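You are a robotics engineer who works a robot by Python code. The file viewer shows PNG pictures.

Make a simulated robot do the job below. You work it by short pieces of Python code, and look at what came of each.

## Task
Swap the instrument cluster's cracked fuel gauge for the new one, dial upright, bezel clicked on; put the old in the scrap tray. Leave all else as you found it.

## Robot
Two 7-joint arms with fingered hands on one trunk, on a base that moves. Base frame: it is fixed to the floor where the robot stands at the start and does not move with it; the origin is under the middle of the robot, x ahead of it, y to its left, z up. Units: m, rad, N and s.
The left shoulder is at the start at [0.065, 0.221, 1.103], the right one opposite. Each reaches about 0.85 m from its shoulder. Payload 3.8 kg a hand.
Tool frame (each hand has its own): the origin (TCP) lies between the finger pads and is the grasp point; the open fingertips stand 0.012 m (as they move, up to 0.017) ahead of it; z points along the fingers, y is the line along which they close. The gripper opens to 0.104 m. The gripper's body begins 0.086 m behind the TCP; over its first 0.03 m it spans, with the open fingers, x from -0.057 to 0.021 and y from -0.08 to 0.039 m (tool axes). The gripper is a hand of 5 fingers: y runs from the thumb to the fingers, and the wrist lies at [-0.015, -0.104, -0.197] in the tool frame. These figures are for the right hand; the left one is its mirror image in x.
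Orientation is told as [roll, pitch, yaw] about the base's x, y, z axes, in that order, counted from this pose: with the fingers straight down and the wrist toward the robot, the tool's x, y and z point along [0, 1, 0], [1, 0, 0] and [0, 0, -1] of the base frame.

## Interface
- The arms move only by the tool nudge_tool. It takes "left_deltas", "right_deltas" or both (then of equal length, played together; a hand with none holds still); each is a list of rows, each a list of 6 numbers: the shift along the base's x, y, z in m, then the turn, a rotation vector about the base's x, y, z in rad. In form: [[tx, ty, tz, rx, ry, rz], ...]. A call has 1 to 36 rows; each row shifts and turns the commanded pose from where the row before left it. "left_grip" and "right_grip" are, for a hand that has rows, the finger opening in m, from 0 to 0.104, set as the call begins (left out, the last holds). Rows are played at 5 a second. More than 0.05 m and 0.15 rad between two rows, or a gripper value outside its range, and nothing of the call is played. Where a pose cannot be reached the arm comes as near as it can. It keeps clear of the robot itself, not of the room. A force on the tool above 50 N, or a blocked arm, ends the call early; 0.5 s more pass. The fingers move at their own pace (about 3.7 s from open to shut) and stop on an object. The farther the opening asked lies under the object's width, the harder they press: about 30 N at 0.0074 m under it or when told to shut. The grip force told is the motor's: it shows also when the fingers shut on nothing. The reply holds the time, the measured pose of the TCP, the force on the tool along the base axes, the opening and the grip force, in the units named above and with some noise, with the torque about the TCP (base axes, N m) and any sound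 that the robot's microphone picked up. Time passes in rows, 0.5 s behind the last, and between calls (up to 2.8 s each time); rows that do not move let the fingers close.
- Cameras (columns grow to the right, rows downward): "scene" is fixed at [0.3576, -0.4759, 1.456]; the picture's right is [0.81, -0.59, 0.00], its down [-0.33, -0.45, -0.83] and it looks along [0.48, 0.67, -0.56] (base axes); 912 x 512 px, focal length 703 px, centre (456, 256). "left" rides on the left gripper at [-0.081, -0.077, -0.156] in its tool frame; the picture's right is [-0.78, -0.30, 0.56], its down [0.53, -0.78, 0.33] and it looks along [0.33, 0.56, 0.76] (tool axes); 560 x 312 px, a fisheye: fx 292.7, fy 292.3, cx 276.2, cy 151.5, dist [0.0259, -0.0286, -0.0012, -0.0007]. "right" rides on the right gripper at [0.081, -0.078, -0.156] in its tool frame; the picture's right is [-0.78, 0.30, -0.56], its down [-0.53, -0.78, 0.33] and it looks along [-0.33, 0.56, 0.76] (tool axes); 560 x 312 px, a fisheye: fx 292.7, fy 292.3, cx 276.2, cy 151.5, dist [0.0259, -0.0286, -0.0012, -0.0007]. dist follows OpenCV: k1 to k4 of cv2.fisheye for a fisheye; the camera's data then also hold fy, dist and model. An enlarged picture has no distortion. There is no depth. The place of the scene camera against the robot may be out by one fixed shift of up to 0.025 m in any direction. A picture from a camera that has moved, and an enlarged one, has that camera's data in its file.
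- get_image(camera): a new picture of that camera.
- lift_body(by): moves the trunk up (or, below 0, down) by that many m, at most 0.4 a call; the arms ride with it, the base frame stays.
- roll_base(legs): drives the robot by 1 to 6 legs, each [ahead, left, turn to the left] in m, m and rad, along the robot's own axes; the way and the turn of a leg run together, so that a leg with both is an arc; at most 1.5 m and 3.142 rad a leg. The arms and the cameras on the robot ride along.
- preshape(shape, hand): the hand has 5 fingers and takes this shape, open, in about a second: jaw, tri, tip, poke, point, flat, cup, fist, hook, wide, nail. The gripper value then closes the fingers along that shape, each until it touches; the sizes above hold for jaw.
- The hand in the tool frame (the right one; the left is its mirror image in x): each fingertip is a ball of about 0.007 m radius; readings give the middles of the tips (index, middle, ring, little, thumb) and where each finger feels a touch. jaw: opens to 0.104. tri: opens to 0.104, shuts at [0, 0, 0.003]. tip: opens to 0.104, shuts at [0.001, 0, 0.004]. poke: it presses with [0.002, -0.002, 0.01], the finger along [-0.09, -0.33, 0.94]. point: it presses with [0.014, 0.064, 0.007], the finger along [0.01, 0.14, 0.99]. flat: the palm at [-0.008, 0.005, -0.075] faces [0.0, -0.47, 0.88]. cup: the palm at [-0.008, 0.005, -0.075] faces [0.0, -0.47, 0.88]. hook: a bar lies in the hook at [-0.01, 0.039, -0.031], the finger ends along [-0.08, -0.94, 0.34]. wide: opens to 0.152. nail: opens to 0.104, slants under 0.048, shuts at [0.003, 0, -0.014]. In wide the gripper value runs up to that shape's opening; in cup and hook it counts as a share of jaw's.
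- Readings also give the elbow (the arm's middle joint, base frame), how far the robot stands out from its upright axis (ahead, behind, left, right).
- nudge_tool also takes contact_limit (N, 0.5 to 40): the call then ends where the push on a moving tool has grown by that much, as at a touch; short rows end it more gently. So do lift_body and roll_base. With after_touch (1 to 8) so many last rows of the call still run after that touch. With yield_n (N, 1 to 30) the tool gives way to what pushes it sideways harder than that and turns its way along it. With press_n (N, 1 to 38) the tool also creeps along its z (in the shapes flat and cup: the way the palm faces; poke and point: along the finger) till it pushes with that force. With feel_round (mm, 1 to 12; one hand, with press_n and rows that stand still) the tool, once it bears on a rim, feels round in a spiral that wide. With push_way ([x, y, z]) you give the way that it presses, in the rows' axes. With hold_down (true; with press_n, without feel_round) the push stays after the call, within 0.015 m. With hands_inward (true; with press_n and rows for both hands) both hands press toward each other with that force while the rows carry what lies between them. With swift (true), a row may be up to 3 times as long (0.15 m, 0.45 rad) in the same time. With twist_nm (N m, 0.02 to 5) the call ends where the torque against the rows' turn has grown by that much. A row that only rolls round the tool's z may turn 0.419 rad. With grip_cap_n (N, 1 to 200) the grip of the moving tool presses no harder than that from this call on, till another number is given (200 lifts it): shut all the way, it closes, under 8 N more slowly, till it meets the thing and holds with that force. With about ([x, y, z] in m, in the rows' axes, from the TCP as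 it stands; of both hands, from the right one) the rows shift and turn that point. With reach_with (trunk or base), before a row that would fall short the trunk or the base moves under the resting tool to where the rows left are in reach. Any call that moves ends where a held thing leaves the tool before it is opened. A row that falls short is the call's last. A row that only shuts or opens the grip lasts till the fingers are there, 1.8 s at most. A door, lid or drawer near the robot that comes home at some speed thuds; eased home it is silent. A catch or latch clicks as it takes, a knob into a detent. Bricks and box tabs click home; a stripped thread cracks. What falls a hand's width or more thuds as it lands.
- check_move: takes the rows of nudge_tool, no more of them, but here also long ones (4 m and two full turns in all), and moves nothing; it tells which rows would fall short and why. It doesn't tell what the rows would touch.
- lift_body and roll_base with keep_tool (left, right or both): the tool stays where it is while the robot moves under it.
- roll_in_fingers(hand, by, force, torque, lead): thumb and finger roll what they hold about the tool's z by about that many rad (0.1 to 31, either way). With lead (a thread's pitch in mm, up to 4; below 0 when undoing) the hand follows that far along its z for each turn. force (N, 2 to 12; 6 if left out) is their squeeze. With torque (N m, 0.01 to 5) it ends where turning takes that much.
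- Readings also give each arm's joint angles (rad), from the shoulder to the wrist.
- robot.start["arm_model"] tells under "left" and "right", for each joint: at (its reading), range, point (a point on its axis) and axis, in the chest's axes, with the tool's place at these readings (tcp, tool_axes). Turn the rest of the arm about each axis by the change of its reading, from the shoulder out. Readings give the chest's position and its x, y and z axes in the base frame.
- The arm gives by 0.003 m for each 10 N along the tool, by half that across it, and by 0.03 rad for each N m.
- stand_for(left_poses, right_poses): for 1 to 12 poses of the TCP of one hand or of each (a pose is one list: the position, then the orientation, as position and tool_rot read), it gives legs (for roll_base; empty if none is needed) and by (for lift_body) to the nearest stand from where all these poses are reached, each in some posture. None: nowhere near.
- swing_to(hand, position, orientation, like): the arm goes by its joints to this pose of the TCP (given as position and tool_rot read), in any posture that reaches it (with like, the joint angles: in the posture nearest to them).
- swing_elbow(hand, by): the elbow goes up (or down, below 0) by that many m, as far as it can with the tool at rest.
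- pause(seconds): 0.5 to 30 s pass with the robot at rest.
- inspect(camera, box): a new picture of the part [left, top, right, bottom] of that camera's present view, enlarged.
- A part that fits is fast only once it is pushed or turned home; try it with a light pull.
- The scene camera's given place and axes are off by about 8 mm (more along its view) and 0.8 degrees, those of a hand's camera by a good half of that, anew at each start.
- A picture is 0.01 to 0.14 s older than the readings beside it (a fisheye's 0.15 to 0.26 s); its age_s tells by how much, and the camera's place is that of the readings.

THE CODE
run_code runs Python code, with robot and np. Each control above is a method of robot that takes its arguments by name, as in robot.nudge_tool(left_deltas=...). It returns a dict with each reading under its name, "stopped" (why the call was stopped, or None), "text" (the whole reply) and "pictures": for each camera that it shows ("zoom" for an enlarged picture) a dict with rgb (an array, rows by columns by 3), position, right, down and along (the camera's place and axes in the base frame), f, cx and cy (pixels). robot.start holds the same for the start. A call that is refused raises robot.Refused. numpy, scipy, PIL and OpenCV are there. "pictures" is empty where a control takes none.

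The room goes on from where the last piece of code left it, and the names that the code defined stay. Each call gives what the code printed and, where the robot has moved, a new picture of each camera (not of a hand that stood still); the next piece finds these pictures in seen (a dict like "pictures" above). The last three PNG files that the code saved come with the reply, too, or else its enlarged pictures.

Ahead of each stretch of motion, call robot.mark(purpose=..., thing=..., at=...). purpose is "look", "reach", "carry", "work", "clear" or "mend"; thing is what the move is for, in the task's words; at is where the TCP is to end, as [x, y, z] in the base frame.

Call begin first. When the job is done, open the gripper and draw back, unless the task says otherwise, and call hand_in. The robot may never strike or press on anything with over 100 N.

Request:
begin()

```text
The code runs in /workdir/runs/start0.
time: 0.0
left_position: [0.5036, 0.2841, 1.0453]
left_tool_rot: [-0.001, 0.0, -0.002]
left_force: [-0.1, 0.5, -0.3]
left_ft_torque: [-0.02, -0.02, 0.02]
left_grip_width: 0.1038
left_grasp_force: 0.1
left_shape: jaw
left_fingertips: [[-0.0057, 0.058, 0.0029], [0.011, 0.0597, 0.0035], [0.0277, 0.0605, 0.0002], [0.0431, 0.0576, -0.0188], [0.0001, -0.0588, 0.0022]]
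left_joint angles: [1.047, 0.862, -0.215, 2.063, 0.958, -1.918, 0.538]
left_elbow: [0.2287, 0.4401, 0.9969]
right_position: [0.4836, -0.1161, 1.0506]
right_tool_rot: [-0.001, -0.001, 0.001]
right_force: [-0.4, -0.4, -0.1]
right_ft_torque: [0.04, -0.01, 0.01]
right_grip_width: 0.1037
right_grasp_force: 0.0
right_shape: jaw
right_fingertips: [[0.0066, 0.0585, 0.0034], [-0.0116, 0.0591, 0.004], [-0.0279, 0.0587, 0.0], [-0.0427, 0.057, -0.0197], [-0.0004, -0.0589, 0.0019]]
right_joint angles: [1.602, 0.756, -0.939, 2.117, -2.051, 1.855, -2.035]
right_elbow: [0.293, -0.4036, 1.0837]
trunk travel left (down, up): [-0.186, 0.271]
robot x, y, heading: [0.0019, 0.0007, 0.002]
stands out: [0.579, 0.316, 0.518, 0.477]
chest position: [0.0255, 0.001, 1.1101]
chest axes: [[0.9815, 0.0, -0.1915], [0.0, 1.0, 0.0], [0.1915, 0.0, 0.9815]]
at 0 s; pictures: scene, right, left
```

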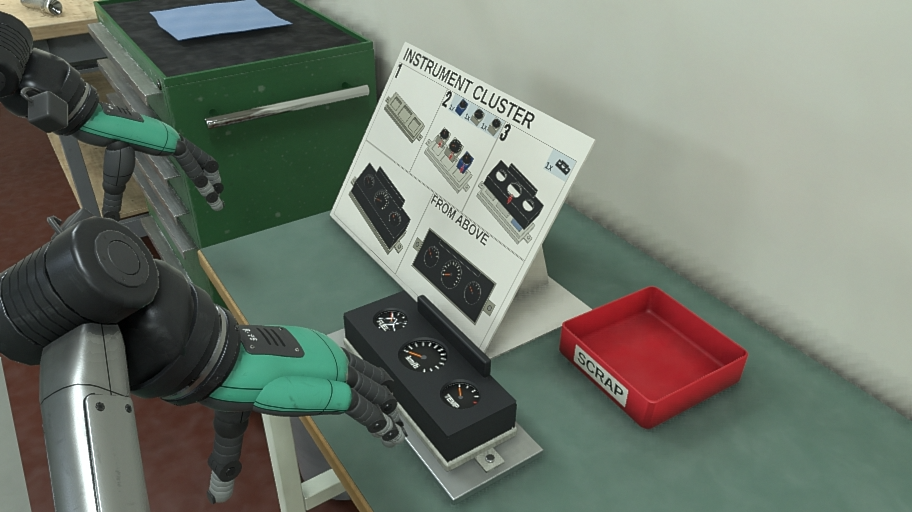

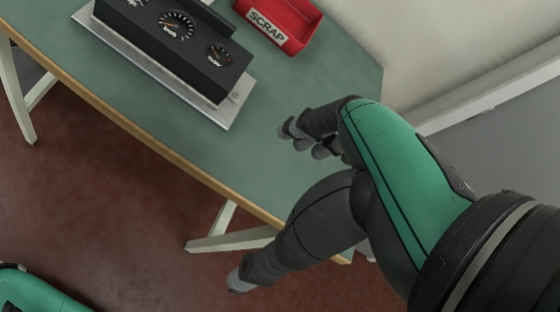

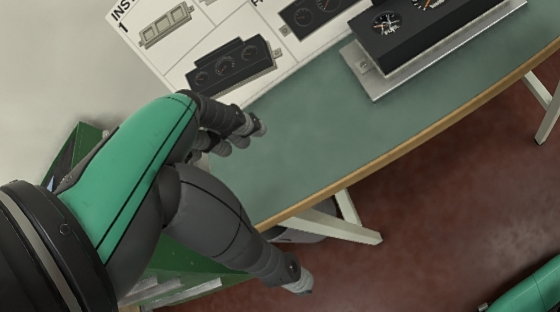

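```python
from PIL import Image
import json
print(robot.start.keys())
for k,p in robot.start['pictures'].items():
    print(k,{a:b for a,b in p.items() if a!='rgb'})
print(robot.start['arm_model'])
def Z(cam,box,name):
    r=robot.inspect(camera=cam,box=box)
    p=r['pictures']['zoom']
    Image.fromarray(p['rgb']).save(name)
    print(name,p['rgb'].shape)
    return p
z1=Z('scene',[370,40,600,260],'a.png')
z2=Z('scene',[320,140,530,360],'b.png')
z3=Z('scene',[320,270,560,510],'c.png')
```

```text
dict_keys(['stopped', 'text', 'time', 'left_position', 'left_tool_rot', 'left_force', 'left_ft_torque', 'left_grip_width', 'left_grasp_force', 'left_shape', 'left_fingertips', 'left_joint angles', 'left_elbow', 'right_position', 'right_tool_rot', 'right_force', 'right_ft_torque', 'right_grip_width', 'right_grasp_force', 'right_shape', 'right_fingertips', 'right_joint angles', 'right_elbow', 'trunk travel left (down, up)', 'robot x, y, heading', 'stands out', 'chest position', 'chest axes', 'pictures', 'arm_model'])
scene {'position': array([ 0.3576, -0.4759,  1.456 ]), 'right': array([ 0.8108, -0.5854,  0.    ]), 'down': array([-0.3278, -0.4541, -0.8285]), 'along': array([ 0.485 ,  0.6717, -0.5601]), 'f': 703.4, 'cx': 456.0, 'cy': 256.0, 'age_s': 0.063}
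right {'position': array([ 0.4049, -0.0342,  1.206 ]), 'right': array([ 0.2965, -0.7765,  0.556 ]), 'down': array([-0.7772, -0.5345, -0.3319]), 'along': array([ 0.5549, -0.3336, -0.7621]), 'f': 292.7, 'cx': 276.2, 'cy': 151.5, 'fy': 292.3, 'dist': array([ 0.0259, -0.0286, -0.0012, -0.0007]), 'model': 'fisheye', 'age_s': 0.204}
left {'position': array([0.4245, 0.2021, 1.2015]), 'right': array([-0.2965, -0.7764, -0.5562]), 'down': array([-0.7779,  0.5341, -0.331 ]), 'along': array([ 0.5541,  0.3345, -0.7623]), 'f': 292.7, 'cx': 276.2, 'cy': 151.5, 'fy': 292.3, 'dist': array([ 0.0259, -0.0286, -0.0012, -0.0007]), 'model': 'fisheye', 'age_s': 0.219}
{'left': {'at': [1.04702, 0.86219, -0.21468, 2.0635, 0.95906, -1.91812, 0.53774], 'range': [[-1.15192, 2.96706], [-0.40143, 2.56563], [-2.56563, 2.56563], [0.03491, 2.51327], [-2.86234, 2.86234], [-2.00713, 2.00713], [-3.00197, 3.00197]], 'point': [[0.0396, 0.152, 0.0002], [0.0396, 0.2211, 0.0002], [0.089, 0.2876, -0.0283], [0.2228, 0.4387, -0.0721], [0.2764, 0.406, 0.017], [0.3405, 0.2986, 0.2017], [0.3814, 0.2987, 0.1649]], 'axis': [[0.0, -1.0, 0.0], [0.4999, 0.0, 0.8661], [-0.5636, -0.7593, 0.3253], [0.536, -0.6358, -0.5554], [-0.2871, 0.4814, -0.8282], [-0.3421, -0.8591, -0.3807], [-0.7435, -0.0003, 0.6687]], 'slides': [False, False, False, False, False, False, False], 'tcp': [0.4807, 0.2837, 0.0281], 'tool_axes': [[-0.0005, 1.0, -0.0002], [0.9815, 0.0005, 0.1914], [0.1914, -0.0001, -0.9815]]}, 'right': {'at': [1.60256, 0.75555, -0.93811, 2.11674, -2.05146, 1.85598, -2.03558], 'range': [[-1.15192, 2.96706], [-0.40143, 2.56563], [-2.56563, 2.56563], [0.03491, 2.51327], [-2.86234, 2.86234], [-2.00713, 2.00713], [-3.00197, 3.00197]], 'point': [[0.0396, -0.1521, 0.0002], [0.0396, -0.2211, 0.0002], [0.1034, -0.2812, 0.0022], [0.2679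, -0.404, 0.025], [0.3027, -0.3223, 0.0883], [0.3202, -0.131, 0.2016], [0.3611, -0.131, 0.1648]], 'axis': [[0.0, -1.0, 0.0], [0.032, 0.0, -0.9995], [0.7276, -0.6856, 0.0233], [-0.431, -0.4304, 0.7931], [0.0784, 0.8577, 0.5081], [-0.5977, 0.4484, -0.6646], [0.7435, 0.0001, -0.6687]], 'slides': [False, False, False, False, False, False, False], 'tcp': [0.4605, -0.116, 0.028], 'tool_axes': [[0.0, 1.0, 0.0001], [0.9815, 0.0, 0.1914], [0.1914, 0.0002, -0.9815]]}}
a.png (512, 912, 3)
b.png (512, 912, 3)
c.png (512, 912, 3)
at 0 s; pictures: a.png, b.png, c.png
```

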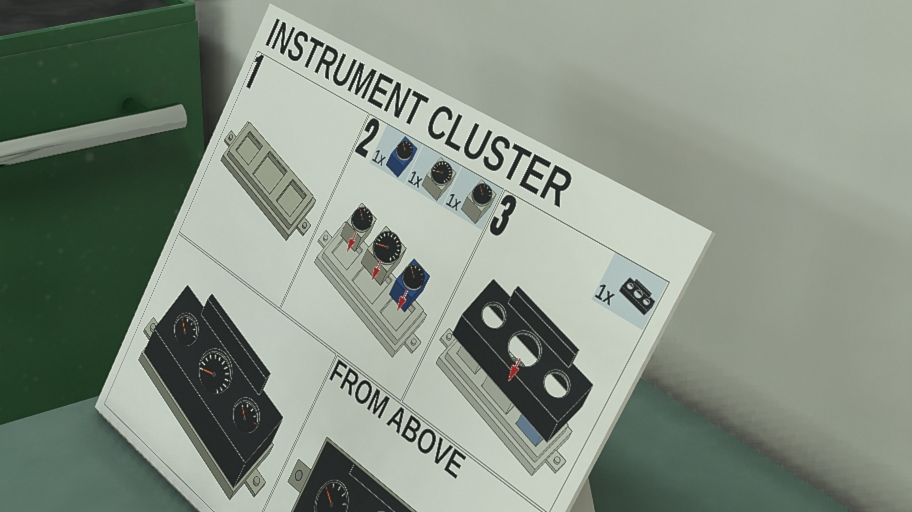

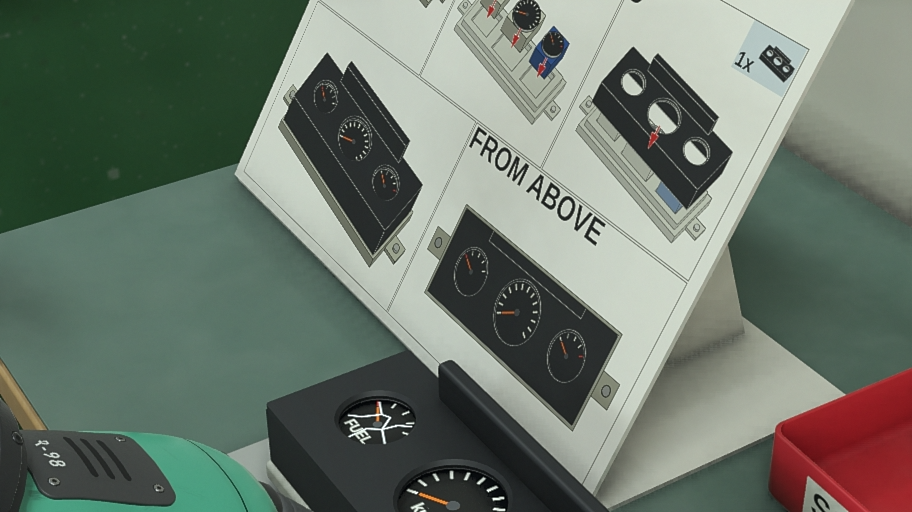

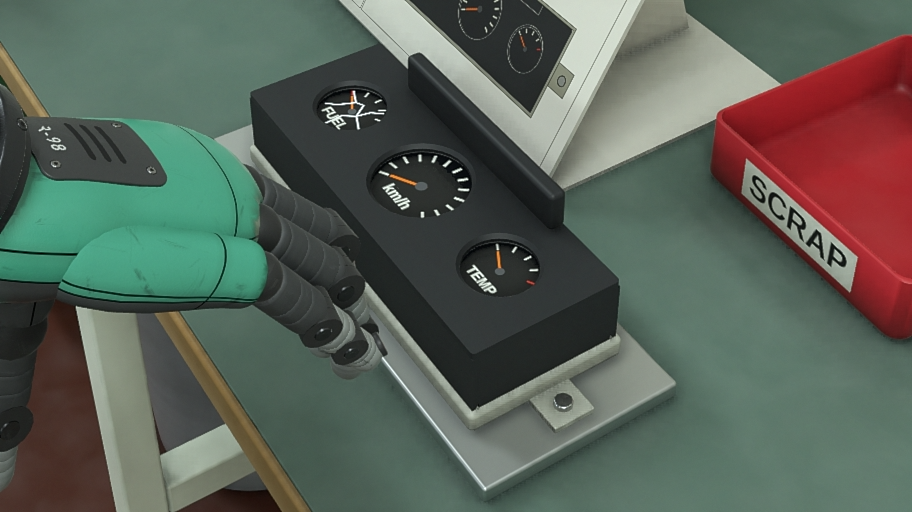

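```python
z1=Z('scene',[420,85,520,200],'a.png')
z2=Z('scene',[0,0,400,230],'b.png')
z3=Z('left',[100,0,560,260],'c.png')
```

```text
a.png (512, 912, 3)
b.png (512, 912, 3)
c.png (560, 560, 3)
at 0 s; pictures: a.png, b.png, c.png
```

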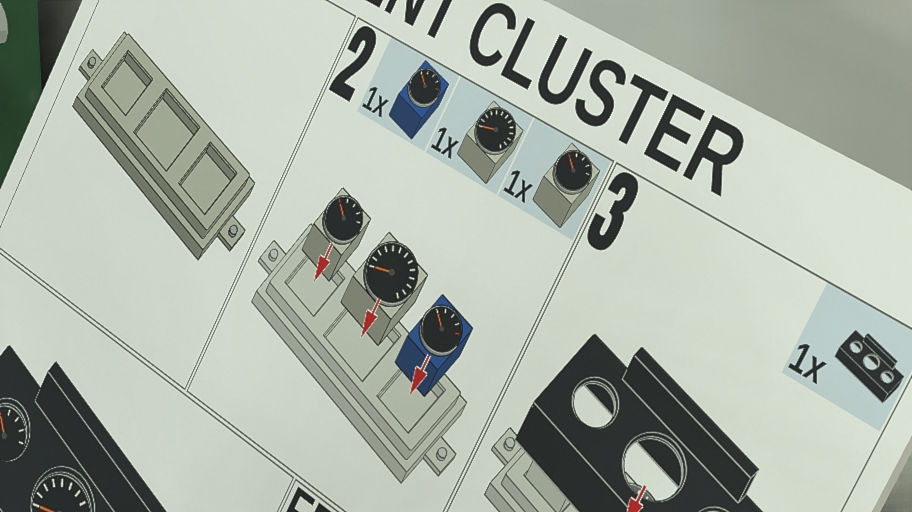

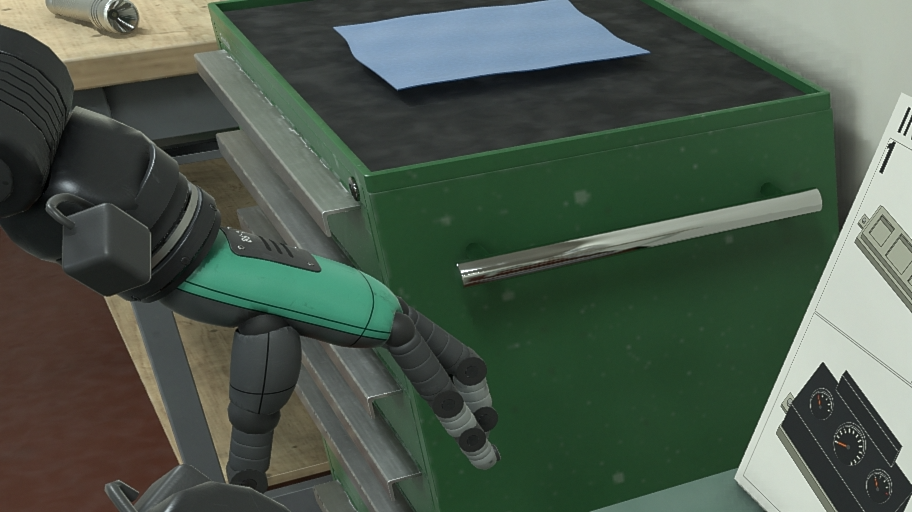

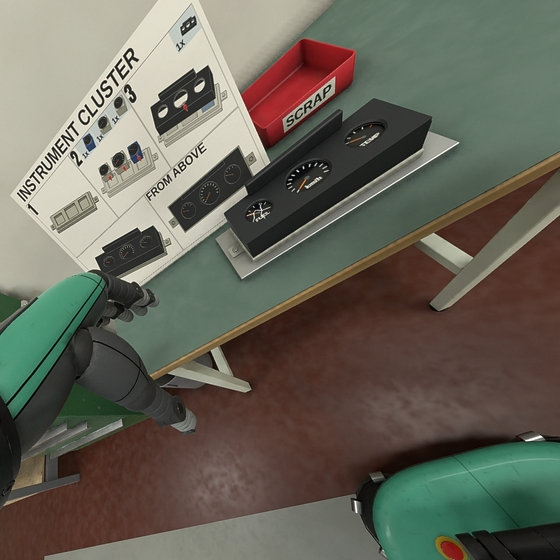

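```python
z1=Z('right',[0,0,400,225],'a.png')
z2=Z('right',[200,0,560,312],'b.png')
z3=Z('left',[0,0,330,312],'c.png')
```

```text
a.png (560, 560, 3)
b.png (560, 560, 3)
c.png (560, 560, 3)
at 0 s; pictures: a.png, b.png, c.png
```

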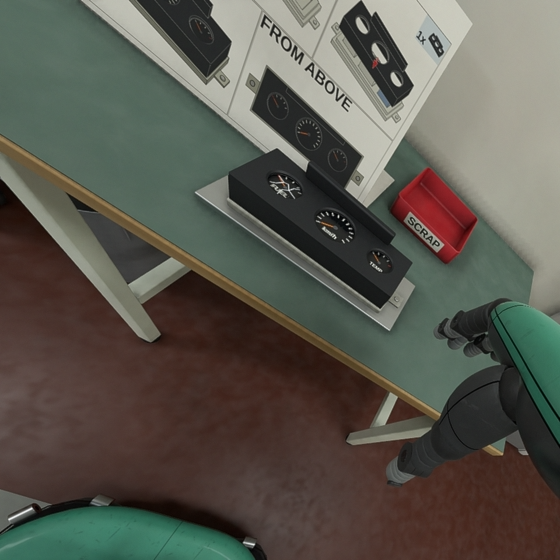

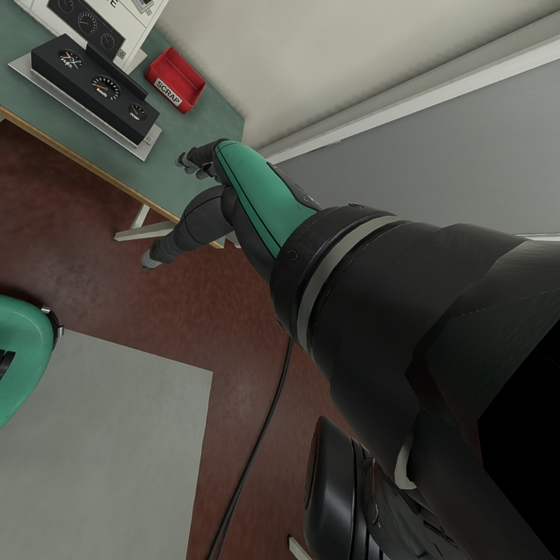

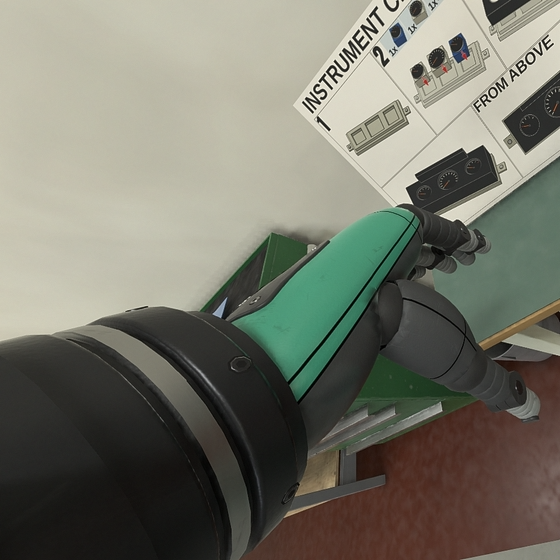

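```python
z1=Z('right',[250,80,400,230],'a.png')
z2=Z('left',[440,0,560,100],'b.png')
z3=Z('scene',[560,300,912,512],'c.png')
```

```text
a.png (560, 560, 3)
b.png (560, 560, 3)
c.png (512, 912, 3)
at 0 s; pictures: a.png, b.png, c.png
```

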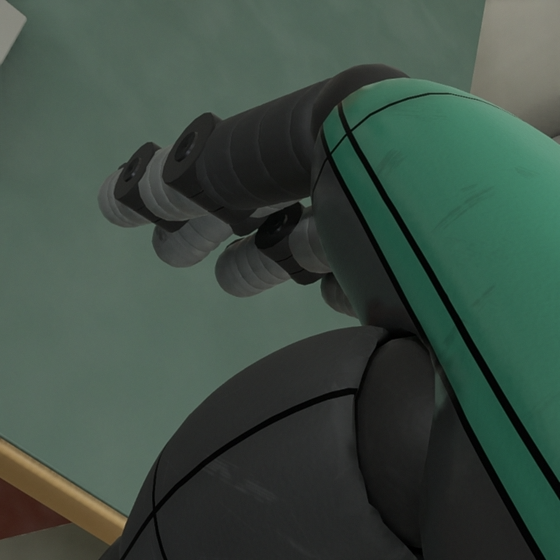

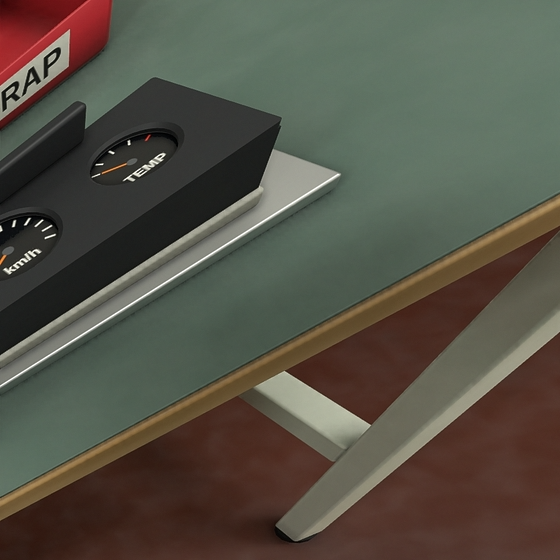

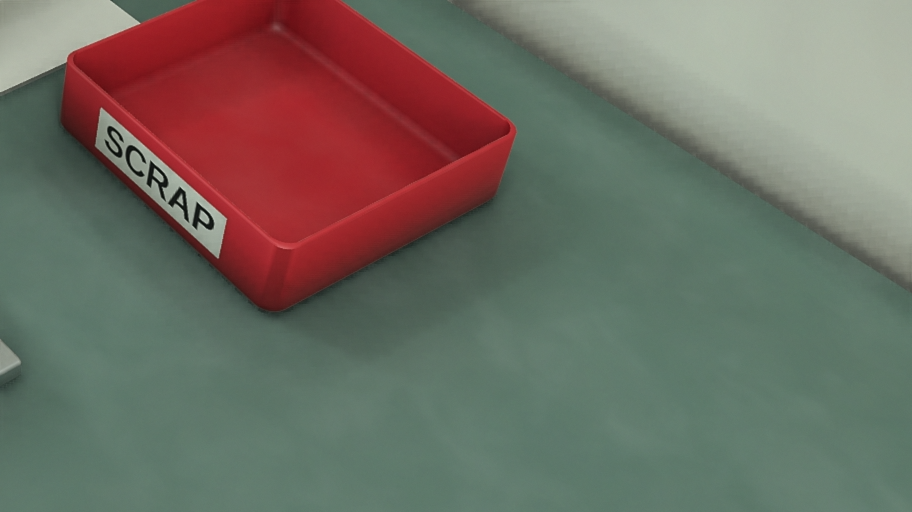

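```python
z1=Z('left',[170,80,290,200],'a.png')
z2=Z('left',[400,0,560,312],'b.png')
z3=Z('scene',[170,180,400,400],'c.png')
print({a:b for a,b in z2.items() if a!='rgb'})
```

```text
a.png (560, 560, 3)
b.png (560, 560, 3)
c.png (512, 912, 3)
{'position': array([0.4245, 0.2021, 1.2015]), 'right': array([-0.2965, -0.7764, -0.5562]), 'down': array([-0.7779,  0.5341, -0.331 ]), 'along': array([ 0.5541,  0.3345, -0.7623]), 'f': 179.9, 'cx': 174.0, 'cy': 174.0, 'age_s': 0.219}
at 0 s; pictures: a.png, b.png, c.png
```

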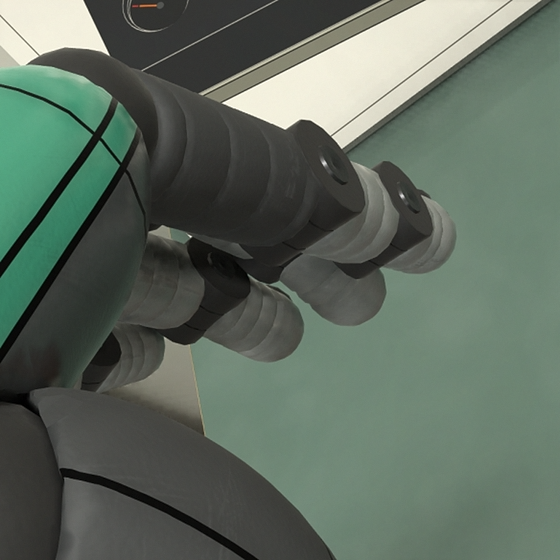

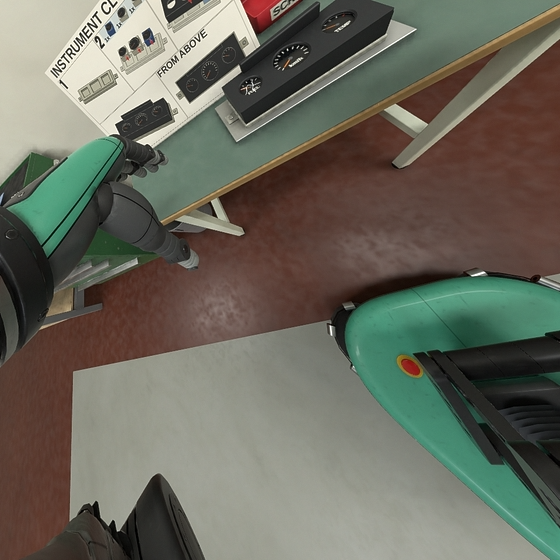

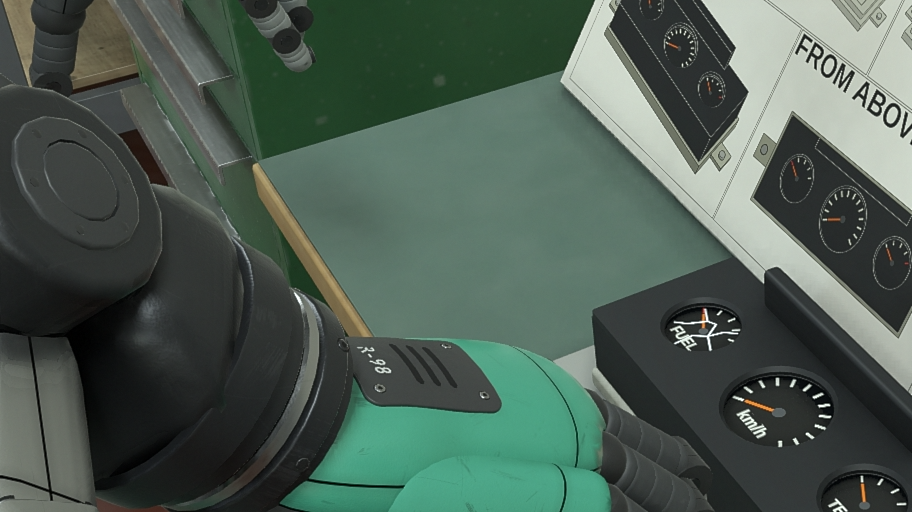

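```python
import cv2
from scipy.spatial.transform import Rotation as Rot
np.set_printoptions(precision=4,suppress=True)
def ray(p,u,v):
    if p.get('model')=='fisheye':
        K=np.array([[p['f'],0,p['cx']],[0,p['fy'],p['cy']],[0,0,1]])
        x,y=cv2.fisheye.undistortPoints(np.array([[[u,v]]],float),K,np.array(p['dist']))[0,0]
    else:
        x=(u-p['cx'])/p['f']; y=(v-p['cy'])/p.get('fy',p['f'])
    d=x*np.array(p['right'])+y*np.array(p['down'])+np.array(p['along'])
    return np.array(p['position'],float),d/np.linalg.norm(d)
def proj(p,X):
    d=np.array(X,float)-p['position']
    c=np.array([d@p['right'],d@p['down'],d@p['along']])
    if p.get('model')=='fisheye':
        K=np.array([[p['f'],0,p['cx']],[0,p['fy'],p['cy']],[0,0,1]])
        return cv2.fisheye.projectPoints(c.reshape(1,1,3),np.zeros(3),np.zeros(3),K,np.array(p['dist']))[0][0,0]
    return np.array([p['cx']+p['f']*c[0]/c[2],p['cy']+p['f']*c[1]/c[2]])
def onz(p,u,v,z):
    o,d=ray(p,u,v); return o+d*(z-o[2])/d[2]
def tri(*obs):
    A=np.zeros((3,3));b=np.zeros(3);rs=[]
    for p,u,v in obs:
        o,d=ray(p,u,v);M=np.eye(3)-np.outer(d,d);A+=M;b+=M@o;rs.append((o,M))
    X=np.linalg.solve(A,b)
    return X,[round(float(np.linalg.norm(M@(X-o))),4) for o,M in rs]
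S0=robot.start['pictures']
zl=Z('left',[330,0,560,130],'a.png')
zr=Z('right',[60,0,280,140],'b.png')
zs=Z('scene',[320,270,560,510],'c.png')
for z in (zl,zr,zs): print({a:b for a,b in z.items() if a!='rgb'})
```

```text
a.png (560, 560, 3)
b.png (560, 560, 3)
c.png (512, 912, 3)
{'position': array([0.4245, 0.2021, 1.2015]), 'right': array([-0.2965, -0.7764, -0.5562]), 'down': array([-0.7779,  0.5341, -0.331 ]), 'along': array([ 0.5541,  0.3345, -0.7623]), 'f': 344.6, 'cx': -64.3, 'cy': 459.5, 'age_s': 0.219}
{'position': array([ 0.4049, -0.0342,  1.206 ]), 'right': array([ 0.2965, -0.7765,  0.556 ]), 'down': array([-0.7772, -0.5345, -0.3319]), 'along': array([ 0.5549, -0.3336, -0.7621]), 'f': 534.3, 'cx': 552.1, 'cy': 484.1, 'age_s': 0.204}
{'position': array([ 0.3576, -0.4759,  1.456 ]), 'right': array([ 0.8108, -0.5854,  0.    ]), 'down': array([-0.3278, -0.4541, -0.8285]), 'along': array([ 0.485 ,  0.6717, -0.5601]), 'f': 1500.5, 'cx': 490.1, 'cy': -29.9, 'age_s': 0.063}
at 0 s; pictures: a.png, b.png, c.png
```

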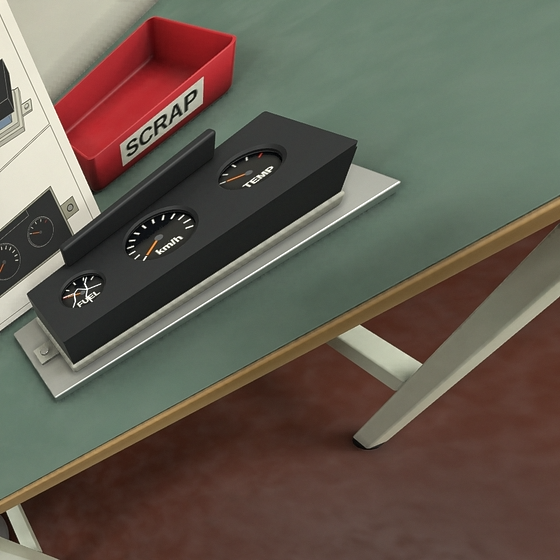

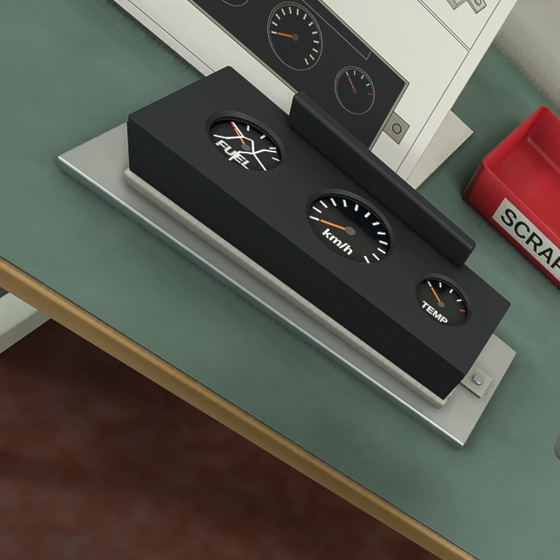

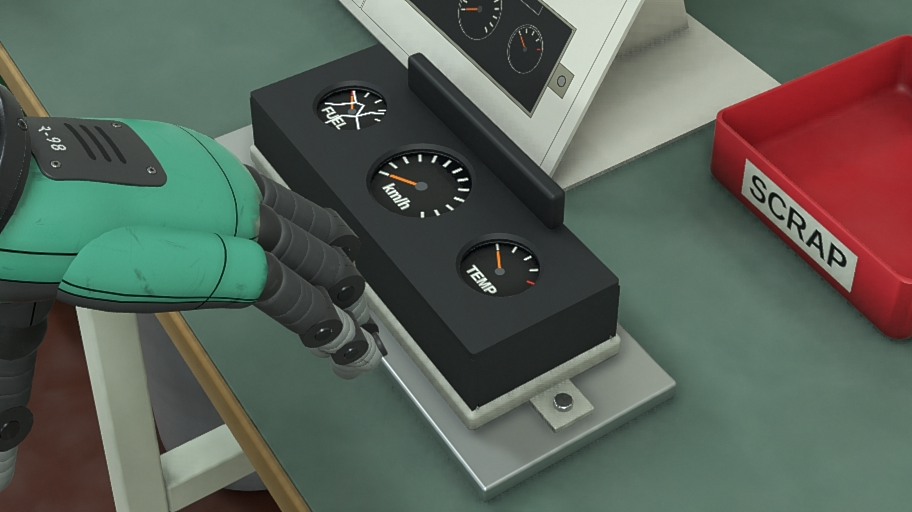

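```python
pts={
'bez FL top':[(zl,65,343),(zr,128,118),(zs,250,93)],
'bez FR top':[(zl,357,141),(zr,465,375),(zs,474,354)],
'bez BR top':[(zl,264,111),(zr,511,303),(zs,619,283)],
'bez BL top':[(zl,27,294),(zr,228,66),(zs,381,44)],
'plate FR':[(zl,401,181),(zr,463,444),(zs,485,490)],
'plate FL':[(zl,55,397),(zr,58,158)],
'speed c':[(zl,160,237),(zr,350,230),(zs,422,186)],
'temp c':[(zl,249,172),(zr,441,304),(zs,500,271)],
'visor R top':[(zl,212,130),(zr,473,243),(zs,558,190)],
'visor L top':[(zl,62,248),(zr,298,93),(zs,414,56)],
}
for k,o in pts.items():
    print(k,tri(*o),'hands only',tri(*o[:2]))
```

```text
bez FL top (array([0.6495, 0.1553, 0.919 ]), [0.0059, 0.0045, 0.0101]) hands only (array([0.6562, 0.157 , 0.9188]), [0.0004, 0.0004])
bez FR top (array([ 0.6455, -0.0735,  0.9147]), [0.0069, 0.0058, 0.0121]) hands only (array([ 0.647 , -0.0697,  0.922 ]), [0.0011, 0.0011])
bez BR top (array([ 0.7311, -0.0765,  0.9149]), [0.0069, 0.0066, 0.013]) hands only (array([ 0.7311, -0.0722,  0.9231]), [0.0008, 0.0008])
bez BL top (array([0.7348, 0.1529, 0.9194]), [0.0062, 0.0038, 0.0099]) hands only (array([0.7397, 0.1546, 0.9214]), [0.001, 0.001])
plate FR (array([ 0.6303, -0.1059,  0.862 ]), [0.0064, 0.0082, 0.0137]) hands only (array([ 0.6309, -0.1   ,  0.8731]), [0.0001, 0.0001])
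plate FL (array([0.6446, 0.1905, 0.867 ]), [0.0011, 0.0011]) hands only (array([0.6446, 0.1905, 0.867 ]), [0.0011, 0.0011])
speed c (array([0.6901, 0.0398, 0.9131]), [0.0058, 0.0053, 0.011]) hands only (array([0.6928, 0.0417, 0.9179]), [0.0004, 0.0004])
temp c (array([ 0.6887, -0.034 ,  0.9114]), [0.0065, 0.0056, 0.0117]) hands only (array([ 0.6905, -0.0312,  0.9176]), [0.0009, 0.0009])
visor R top (array([ 0.727 , -0.0287,  0.9406]), [0.005, 0.0054, 0.0101]) hands only (array([ 0.7268, -0.0258,  0.9468]), [0.0003, 0.0003])
visor L top (array([0.7293, 0.107 , 0.9419]), [0.0062, 0.0043, 0.0105]) hands only (array([0.7344, 0.1087, 0.9443]), [0.0008, 0.0008])
at 0 s; pictures: none, as the robot has not moved
```

```python
wl=Z('left',[0,0,560,312],'a.png')
wr=Z('right',[0,0,560,312],'b.png')
zl2=robot.inspect(camera='left',box=[100,0,560,260])['pictures']['zoom']
def projN(p,X):
    d=X-np.array(p['position'])
    c=np.stack([d@p['right'],d@p['down'],d@p['along']],-1)
    if p.get('model')=='fisheye':
        r=np.hypot(c[...,0],c[...,1]);th=np.arctan2(r,c[...,2]);k=p['dist']
        td=th*(1+k[0]*th**2+k[1]*th**4+k[2]*th**6+k[3]*th**8)
        return np.stack([p['cx']+p['f']*td*c[...,0]/r,p['cy']+p['fy']*td*c[...,1]/r],-1)
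    uv=np.stack([p['cx']+p['f']*c[...,0]/c[...,2],p['cy']+p['f']*c[...,1]/c[...,2]],-1)
    uv[c[...,2]<=0]=-1000
    return uv
def ortho(p,z,x0,x1,y0,y1,res):
    xs=np.arange(x1,x0,-res);ys=np.arange(y1,y0,-res)
    X=np.stack(list(np.meshgrid(xs,ys,indexing='ij'))+[np.full((len(xs),len(ys)),z)],-1)
    uv=projN(p,X).astype(np.float32)
    return cv2.remap(p['rgb'],uv[...,0],uv[...,1],cv2.INTER_CUBIC)
o=np.vstack([ortho(p,0.862,0.5,1.2,-0.9,0.7,0.002) for p in (S0['scene'],zl2,wr)])
Image.fromarray(o).save('c.png')
```

```text
a.png (560, 560, 3)
b.png (560, 560, 3)
at 0 s; pictures: a.png, b.png, c.png
```

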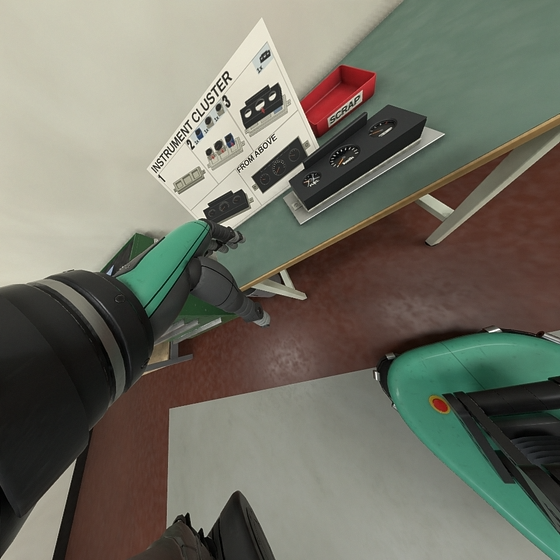

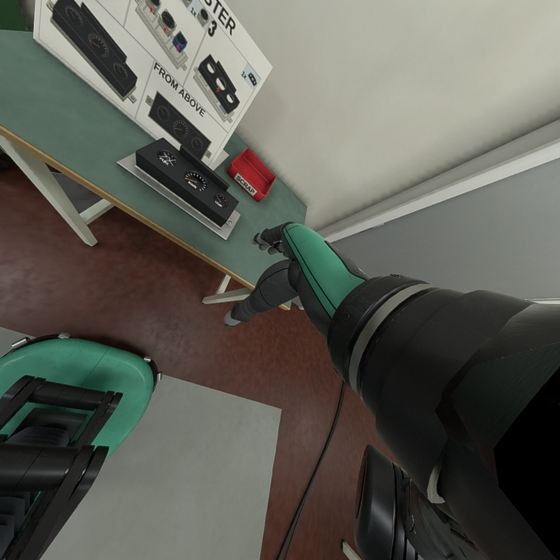

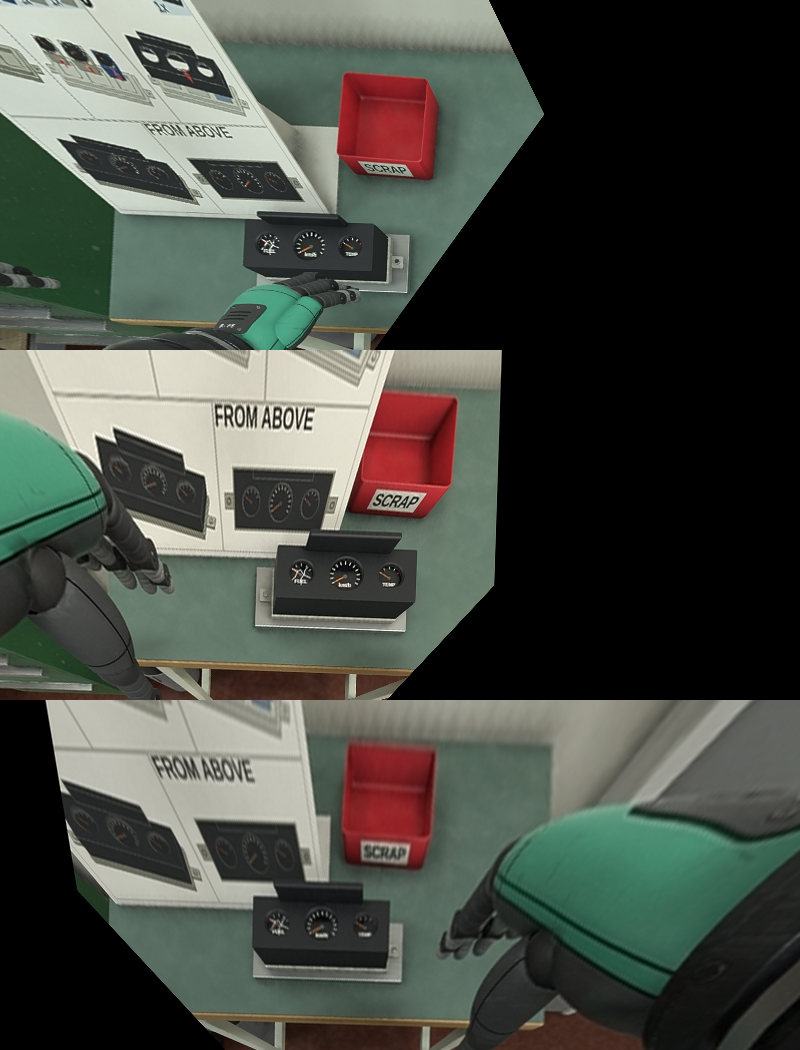

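```python
o=ortho(wl,0.862,0.5,1.2,-0.9,0.7,0.002)
Image.fromarray(o).save('c.png')
z=Z('scene',[400,280,530,400],'a.png')
z=Z('scene',[420,390,560,510],'b.png')
```

```text
a.png (512, 912, 3)
b.png (512, 912, 3)
at 0 s; pictures: c.png, a.png, b.png
```

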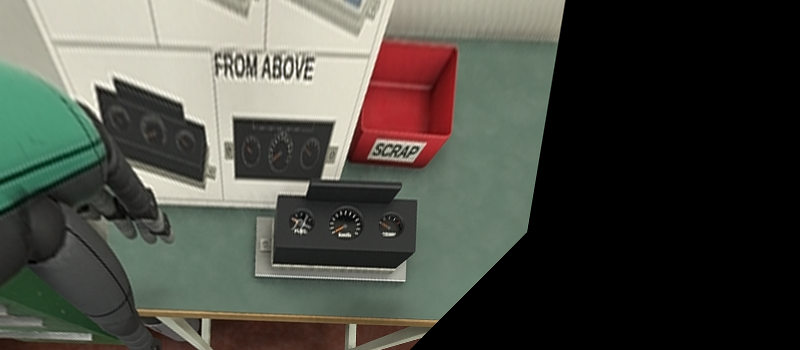

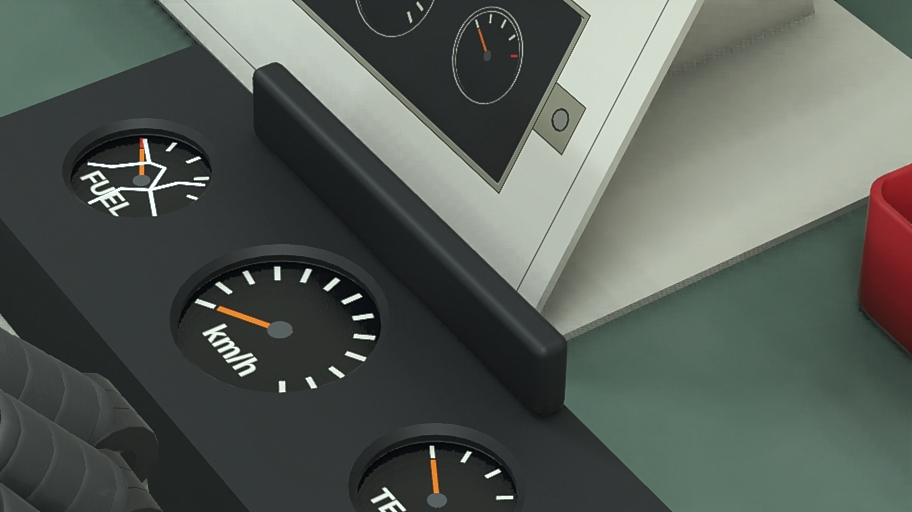

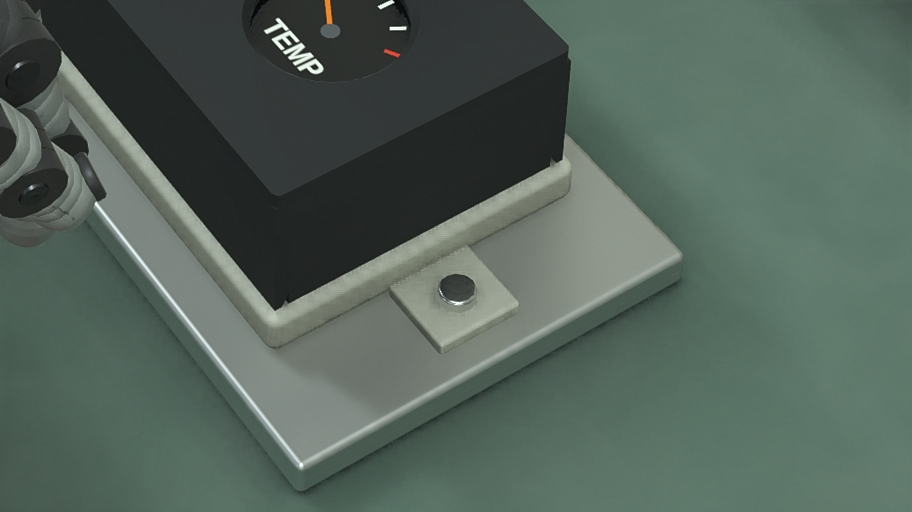

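```python
from scipy.optimize import least_squares
def corr(p,c):
    q=dict(p); Rm=np.stack([p['right'],p['down'],p['along']],1)
    R2=Rm@Rot.from_rotvec(c[3:6]).as_matrix()
    q['position']=np.array(p['position'])+Rm@c[:3]
    q['right'],q['down'],q['along']=R2.T
    return q
names={id(zl):'left',id(zr):'right',id(zs):'scene'}
obs={k:[(names[id(p)],p,u,v) for p,u,v in o] for k,o in pts.items()}
sc=S0['scene']
obs['board TR']=[('scene',sc,594,139),('left',wl,262,18),('right',wr,271,68)]
obs['board TL']=[('scene',sc,405,42),('left',wl,147,168)]
obs['board BL']=[('scene',sc,331,214),('right',wr,34,39)]
obs['tray BR']=[('scene',sc,746,353),('left',zl,236,37)]
obs['tray BL']=[('scene',sc,653,287)]
del obs['tray BL'],obs['tray BR']
obs['tray FR']=[('scene',sc,648,402),('left',zl,236,37)]
obs['tray BR']=[('scene',sc,746,353),('left',zl,154,17)]
obs['tray FL']=[('scene',sc,562,325),('right',zr,485,160)]
keys=list(obs); cams=['scene','left','right']
X0=np.array([tri(*[(p,u,v) for _,p,u,v in obs[k]])[0] for k in keys])
def res(w):
    C=dict(zip(cams,w[:18].reshape(3,6)));X=w[18:].reshape(-1,3);r=[]
    for k,x in zip(keys,X):
        for c,p,u,v in obs[k]: r+=list((proj(corr(p,C[c]),x)-[u,v])/1.5)
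    r+=list(C['scene']/np.array([.015,.015,.015,.008,.008,.008]))
    for c in ('left','right'): r+=list(C[c]/np.array([.003,.003,.003,.005,.005,.005]))
    zt=X[:4,2]; r+=list((zt-zt.mean())/0.0003)
    return np.array(r)
s=least_squares(res,np.r_[np.zeros(18),X0.ravel()],loss='soft_l1')
CAL=dict(zip(cams,s.x[:18].reshape(3,6)));print(CAL,s.cost)
for k,x in zip(keys,s.x[18:].reshape(-1,3)): print(k,x)
for bx in (0.92,0.89):
    print(robot.stand_for(left_poses=[[0.694,0.042,0.905,0,0,0],[0.694,0.042,0.99,0,0,0],[0.62,0.36,1.0,0,0,0]],right_poses=[[0.696,0.115,0.895,0,0,0],[0.696,0.115,0.98,0,0,0],[bx,-0.08,0.89,0,0,0],[bx,-0.08,0.97,0,0,0],[0.65,-0.3,0.88,0,0,0]])['text'])
```

```text
{'scene': array([ 0.005 , -0.008 ,  0.0214,  0.0036,  0.0033, -0.0105]), 'left': array([ 0.0002,  0.0006,  0.0017, -0.0021, -0.0007, -0.0002]), 'right': array([ 0.0015,  0.0007, -0.0013, -0.0027, -0.0002,  0.0013])} 9.585320458331285
bez FL top [0.6579 0.1577 0.9167]
bez FR top [ 0.6511 -0.0721  0.9167]
bez BR top [ 0.7361 -0.0751  0.9167]
bez BL top [0.7441 0.1559 0.9167]
plate FR [ 0.6353 -0.1039  0.8651]
plate FL [0.6463 0.1919 0.8633]
speed c [0.6973 0.0412 0.9128]
temp c [ 0.6947 -0.0327  0.9125]
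visor R top [ 0.7335 -0.0276  0.9416]
visor L top [0.7376 0.109  0.9404]
board TR [0.9273 0.0382 1.1214]
board TL [0.9383 0.4522 1.1242]
board BL [0.7951 0.4673 0.8608]
tray FR [ 0.8619 -0.1457  0.9037]
tray BR [ 1.0143 -0.1591  0.9023]
tray FL [0.8764 0.0054 0.9045]
legs: [[0.225, 0.075, 0.0]]
by: -0.1
legs: [[0.225, 0.075, 0.0]]
by: 0.0
at 0 s; pictures: scene
```

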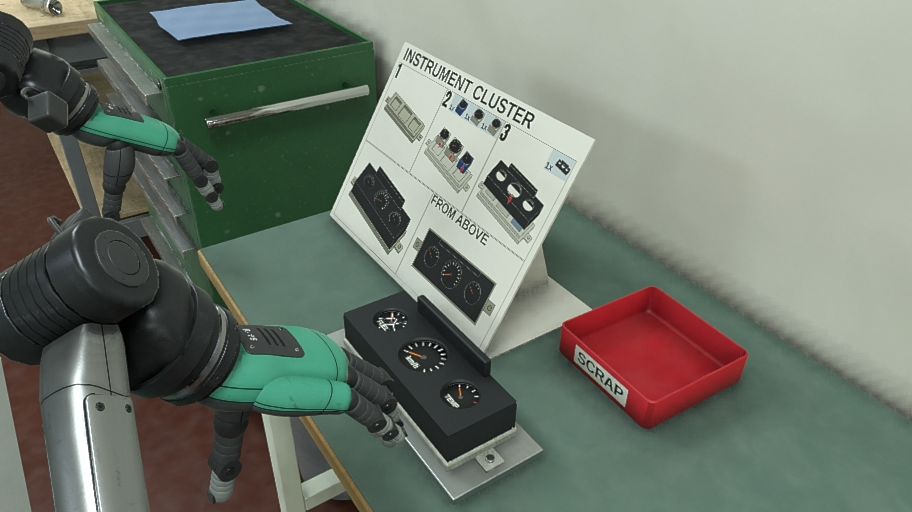

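```python
print('feet',onz(wl,432,243,0),onz(wl,303,297,0),onz(wr,92,244,0),onz(wr,206,301,0))
print('base nose',tri((wl,380,372),(wr,15,345)),tri((wl,490,330),(wr,65,336)))
AM=robot.start['arm_model']
R0=np.array([[0,1,0],[1,0,0],[0,0,-1.]]).T
def Rtool(rpy): return Rot.from_euler('xyz',rpy).as_matrix()@R0
def rpy_of(R): return Rot.from_matrix(R@R0.T).as_euler('xyz')
def fk(h,q,cp,ca):
    m=AM[h];R=np.eye(3);t=np.zeros(3);P=[]
    for i in range(7):
        a=np.array(m['axis'][i]);a/=np.linalg.norm(a);p=np.array(m['point'][i])
        P.append(R@p+t)
        Ri=Rot.from_rotvec(a*(q[i]-m['at'][i])).as_matrix()
        t=R@(p-Ri@p)+t;R=R@Ri
    C=np.array(ca).T
    return cp+C@(R@m['tcp']+t),C@R@np.array(m['tool_axes']).T,[cp+C@p for p in P]
def ik(h,pos,rpy,cp,ca,q0):
    rg=np.array(AM[h]['range']);Rt=Rtool(rpy)
    def f(q):
        p,R,_=fk(h,q,cp,ca)
        return np.r_[(p-pos)*100,Rot.from_matrix(R@Rt.T).as_rotvec()*20,0.03*(q-q0),0.15*((q-rg.mean(1))/(np.diff(rg)[:,0]/2))**4]
    s=least_squares(f,np.clip(q0,rg[:,0]+1e-3,rg[:,1]-1e-3),bounds=(rg[:,0],rg[:,1]))
    return s.x,np.linalg.norm(s.fun[:3])/100,np.linalg.norm(s.fun[3:6])/20
st=robot.start;cp=np.array(st['chest position']);ca=st['chest axes']
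for sh in ([0.15,0,0],[0.22,0.05,0],[0.22,0.075,0]):
    print(sh)
    for h,ps in (('left',[[0.697,0.042,0.90,0,0,0],[0.697,0.042,0.99,0,0,0],[0.66,0.36,1.0,0,0,0]]),('right',[[0.70,0.115,0.895,0,0,0],[0.70,0.115,0.98,0,0,0],[0.93,-0.08,0.88,0,0,0],[0.93,-0.08,0.97,0,0,0],[0.93,-0.08,0.88,0,-0.2,0],[0.65,-0.3,0.88,0,0,0]])):
        for p in ps:
            q,e,er=ik(h,np.array(p[:3]),p[3:],cp+sh,ca,np.array(st[h+'_joint angles']));print(h,p,q.round(2),round(e,4),round(er,3))
```

```text
feet [ 0.607  -0.3543  0.    ] [0.6413 0.4526 0.    ] [0.639  0.4458 0.    ] [ 0.6242 -0.3606  0.    ]
base nose (array([0.1928, 0.2554, 0.2626]), [0.007, 0.007]) (array([0.3366, 0.0532, 0.78  ]), [0.0048, 0.0048])
[0.15, 0, 0]
left [0.697, 0.042, 0.9, 0, 0, 0] [ 1.62  0.6  -1.43  1.89  0.86 -1.47  1.28] 0.0 0.0
left [0.697, 0.042, 0.99, 0, 0, 0] [ 1.91  0.59 -1.49  1.85  1.12 -1.49  1.26] 0.0 0.0
left [0.66, 0.36, 1.0, 0, 0, 0] [ 1.08  1.42 -0.56  2.    1.3  -1.35  0.52] 0.0 0.0
right [0.7, 0.115, 0.895, 0, 0, 0] [ 1.91  0.08 -1.76  1.48 -2.07  1.33 -1.63] 0.0 0.0
right [0.7, 0.115, 0.98, 0, 0, 0] [ 2.06  0.08 -1.69  1.45 -1.9   1.4  -1.72] 0.0 0.0
right [0.93, -0.08, 0.88, 0, 0, 0] [ 1.72 -0.08 -1.56  0.22 -1.82  0.92 -2.75] 0.0008 0.004
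right [0.93, -0.08, 0.97, 0, 0, 0] [ 1.86 -0.09 -1.53  0.2  -1.79  1.05 -2.8 ] 0.002 0.011
right [0.93, -0.08, 0.88, 0, -0.2, 0] [ 1.76  0.23 -1.75  0.85 -2.1   0.8  -2.22] 0.0 0.0
right [0.65, -0.3, 0.88, 0, 0, 0] [ 1.42  1.45 -1.29  2.16 -2.1   1.07 -2.3 ] 0.0 0.0
[0.22, 0.05, 0]
left [0.697, 0.042, 0.9, 0, 0, 0] [ 1.8   0.49 -1.62  2.04  0.94 -1.52  1.58] 0.0 0.0
left [0.697, 0.042, 0.99, 0, 0, 0] [ 2.07  0.49 -1.6   2.    1.21 -1.52  1.53] 0.0 0.0
left [0.66, 0.36, 1.0, 0, 0, 0] [ 0.25  1.44  0.32  2.31  1.31 -1.45  0.7 ] 0.0 0.0
right [0.7, 0.115, 0.895, 0, 0, 0] [ 1.99  0.27 -1.8   1.89 -2.07  1.39 -1.43] 0.0 0.0
right [0.7, 0.115, 0.98, 0, 0, 0] [ 2.15  0.29 -1.71  1.86 -1.87  1.44 -1.53] 0.0 0.0
right [0.93, -0.08, 0.88, 0, 0, 0] [ 1.77  0.49 -1.67  1.19 -2.    1.02 -2.29] 0.0 0.0
right [0.93, -0.08, 0.97, 0, 0, 0] [ 1.9   0.48 -1.61  1.17 -1.9   1.15 -2.38] 0.0 0.0
right [0.93, -0.08, 0.88, 0, -0.2, 0] [ 1.78  0.59 -1.74  1.4  -2.29  0.91 -2.01] 0.0 0.0
right [0.65, -0.3, 0.88, 0, 0, 0] [ 0.95  1.84 -0.93  2.33 -1.98  0.81 -2.36] 0.0 0.0
[0.22, 0.075, 0]
left [0.697, 0.042, 0.9, 0, 0, 0] [ 1.83  0.4  -1.64  1.98  0.96 -1.52  1.61] 0.0 0.0
left [0.697, 0.042, 0.99, 0, 0, 0] [ 2.08  0.4  -1.62  1.94  1.22 -1.52  1.56] 0.0 0.0
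left [0.66, 0.36, 1.0, 0, 0, 0] [ 1.01  1.52 -0.47  2.34  1.33 -1.39  0.81] 0.0 0.0
right [0.7, 0.115, 0.895, 0, 0, 0] [ 1.98  0.36 -1.8   1.96 -2.09  1.39 -1.45] 0.0 0.0
right [0.7, 0.115, 0.98, 0, 0, 0] [ 2.14  0.37 -1.71  1.93 -1.88  1.45 -1.55] 0.0 0.0
right [0.93, -0.08, 0.88, 0, 0, 0] [ 1.77  0.55 -1.66  1.21 -1.99  1.01 -2.33] 0.0 0.0
right [0.93, -0.08, 0.97, 0, 0, 0] [ 1.9   0.54 -1.6   1.19 -1.89  1.14 -2.42] 0.0 0.0
right [0.93, -0.08, 0.88, 0, -0.2, 0] [ 1.77  0.65 -1.72  1.42 -2.28  0.89 -2.06] 0.0 0.0
right [0.65, -0.3, 0.88, 0, 0, 0] [ 0.88  1.91 -0.9   2.29 -1.91  0.72 -2.44] 0.0 0.0
at 0 s; pictures: none, as the robot has not moved
```

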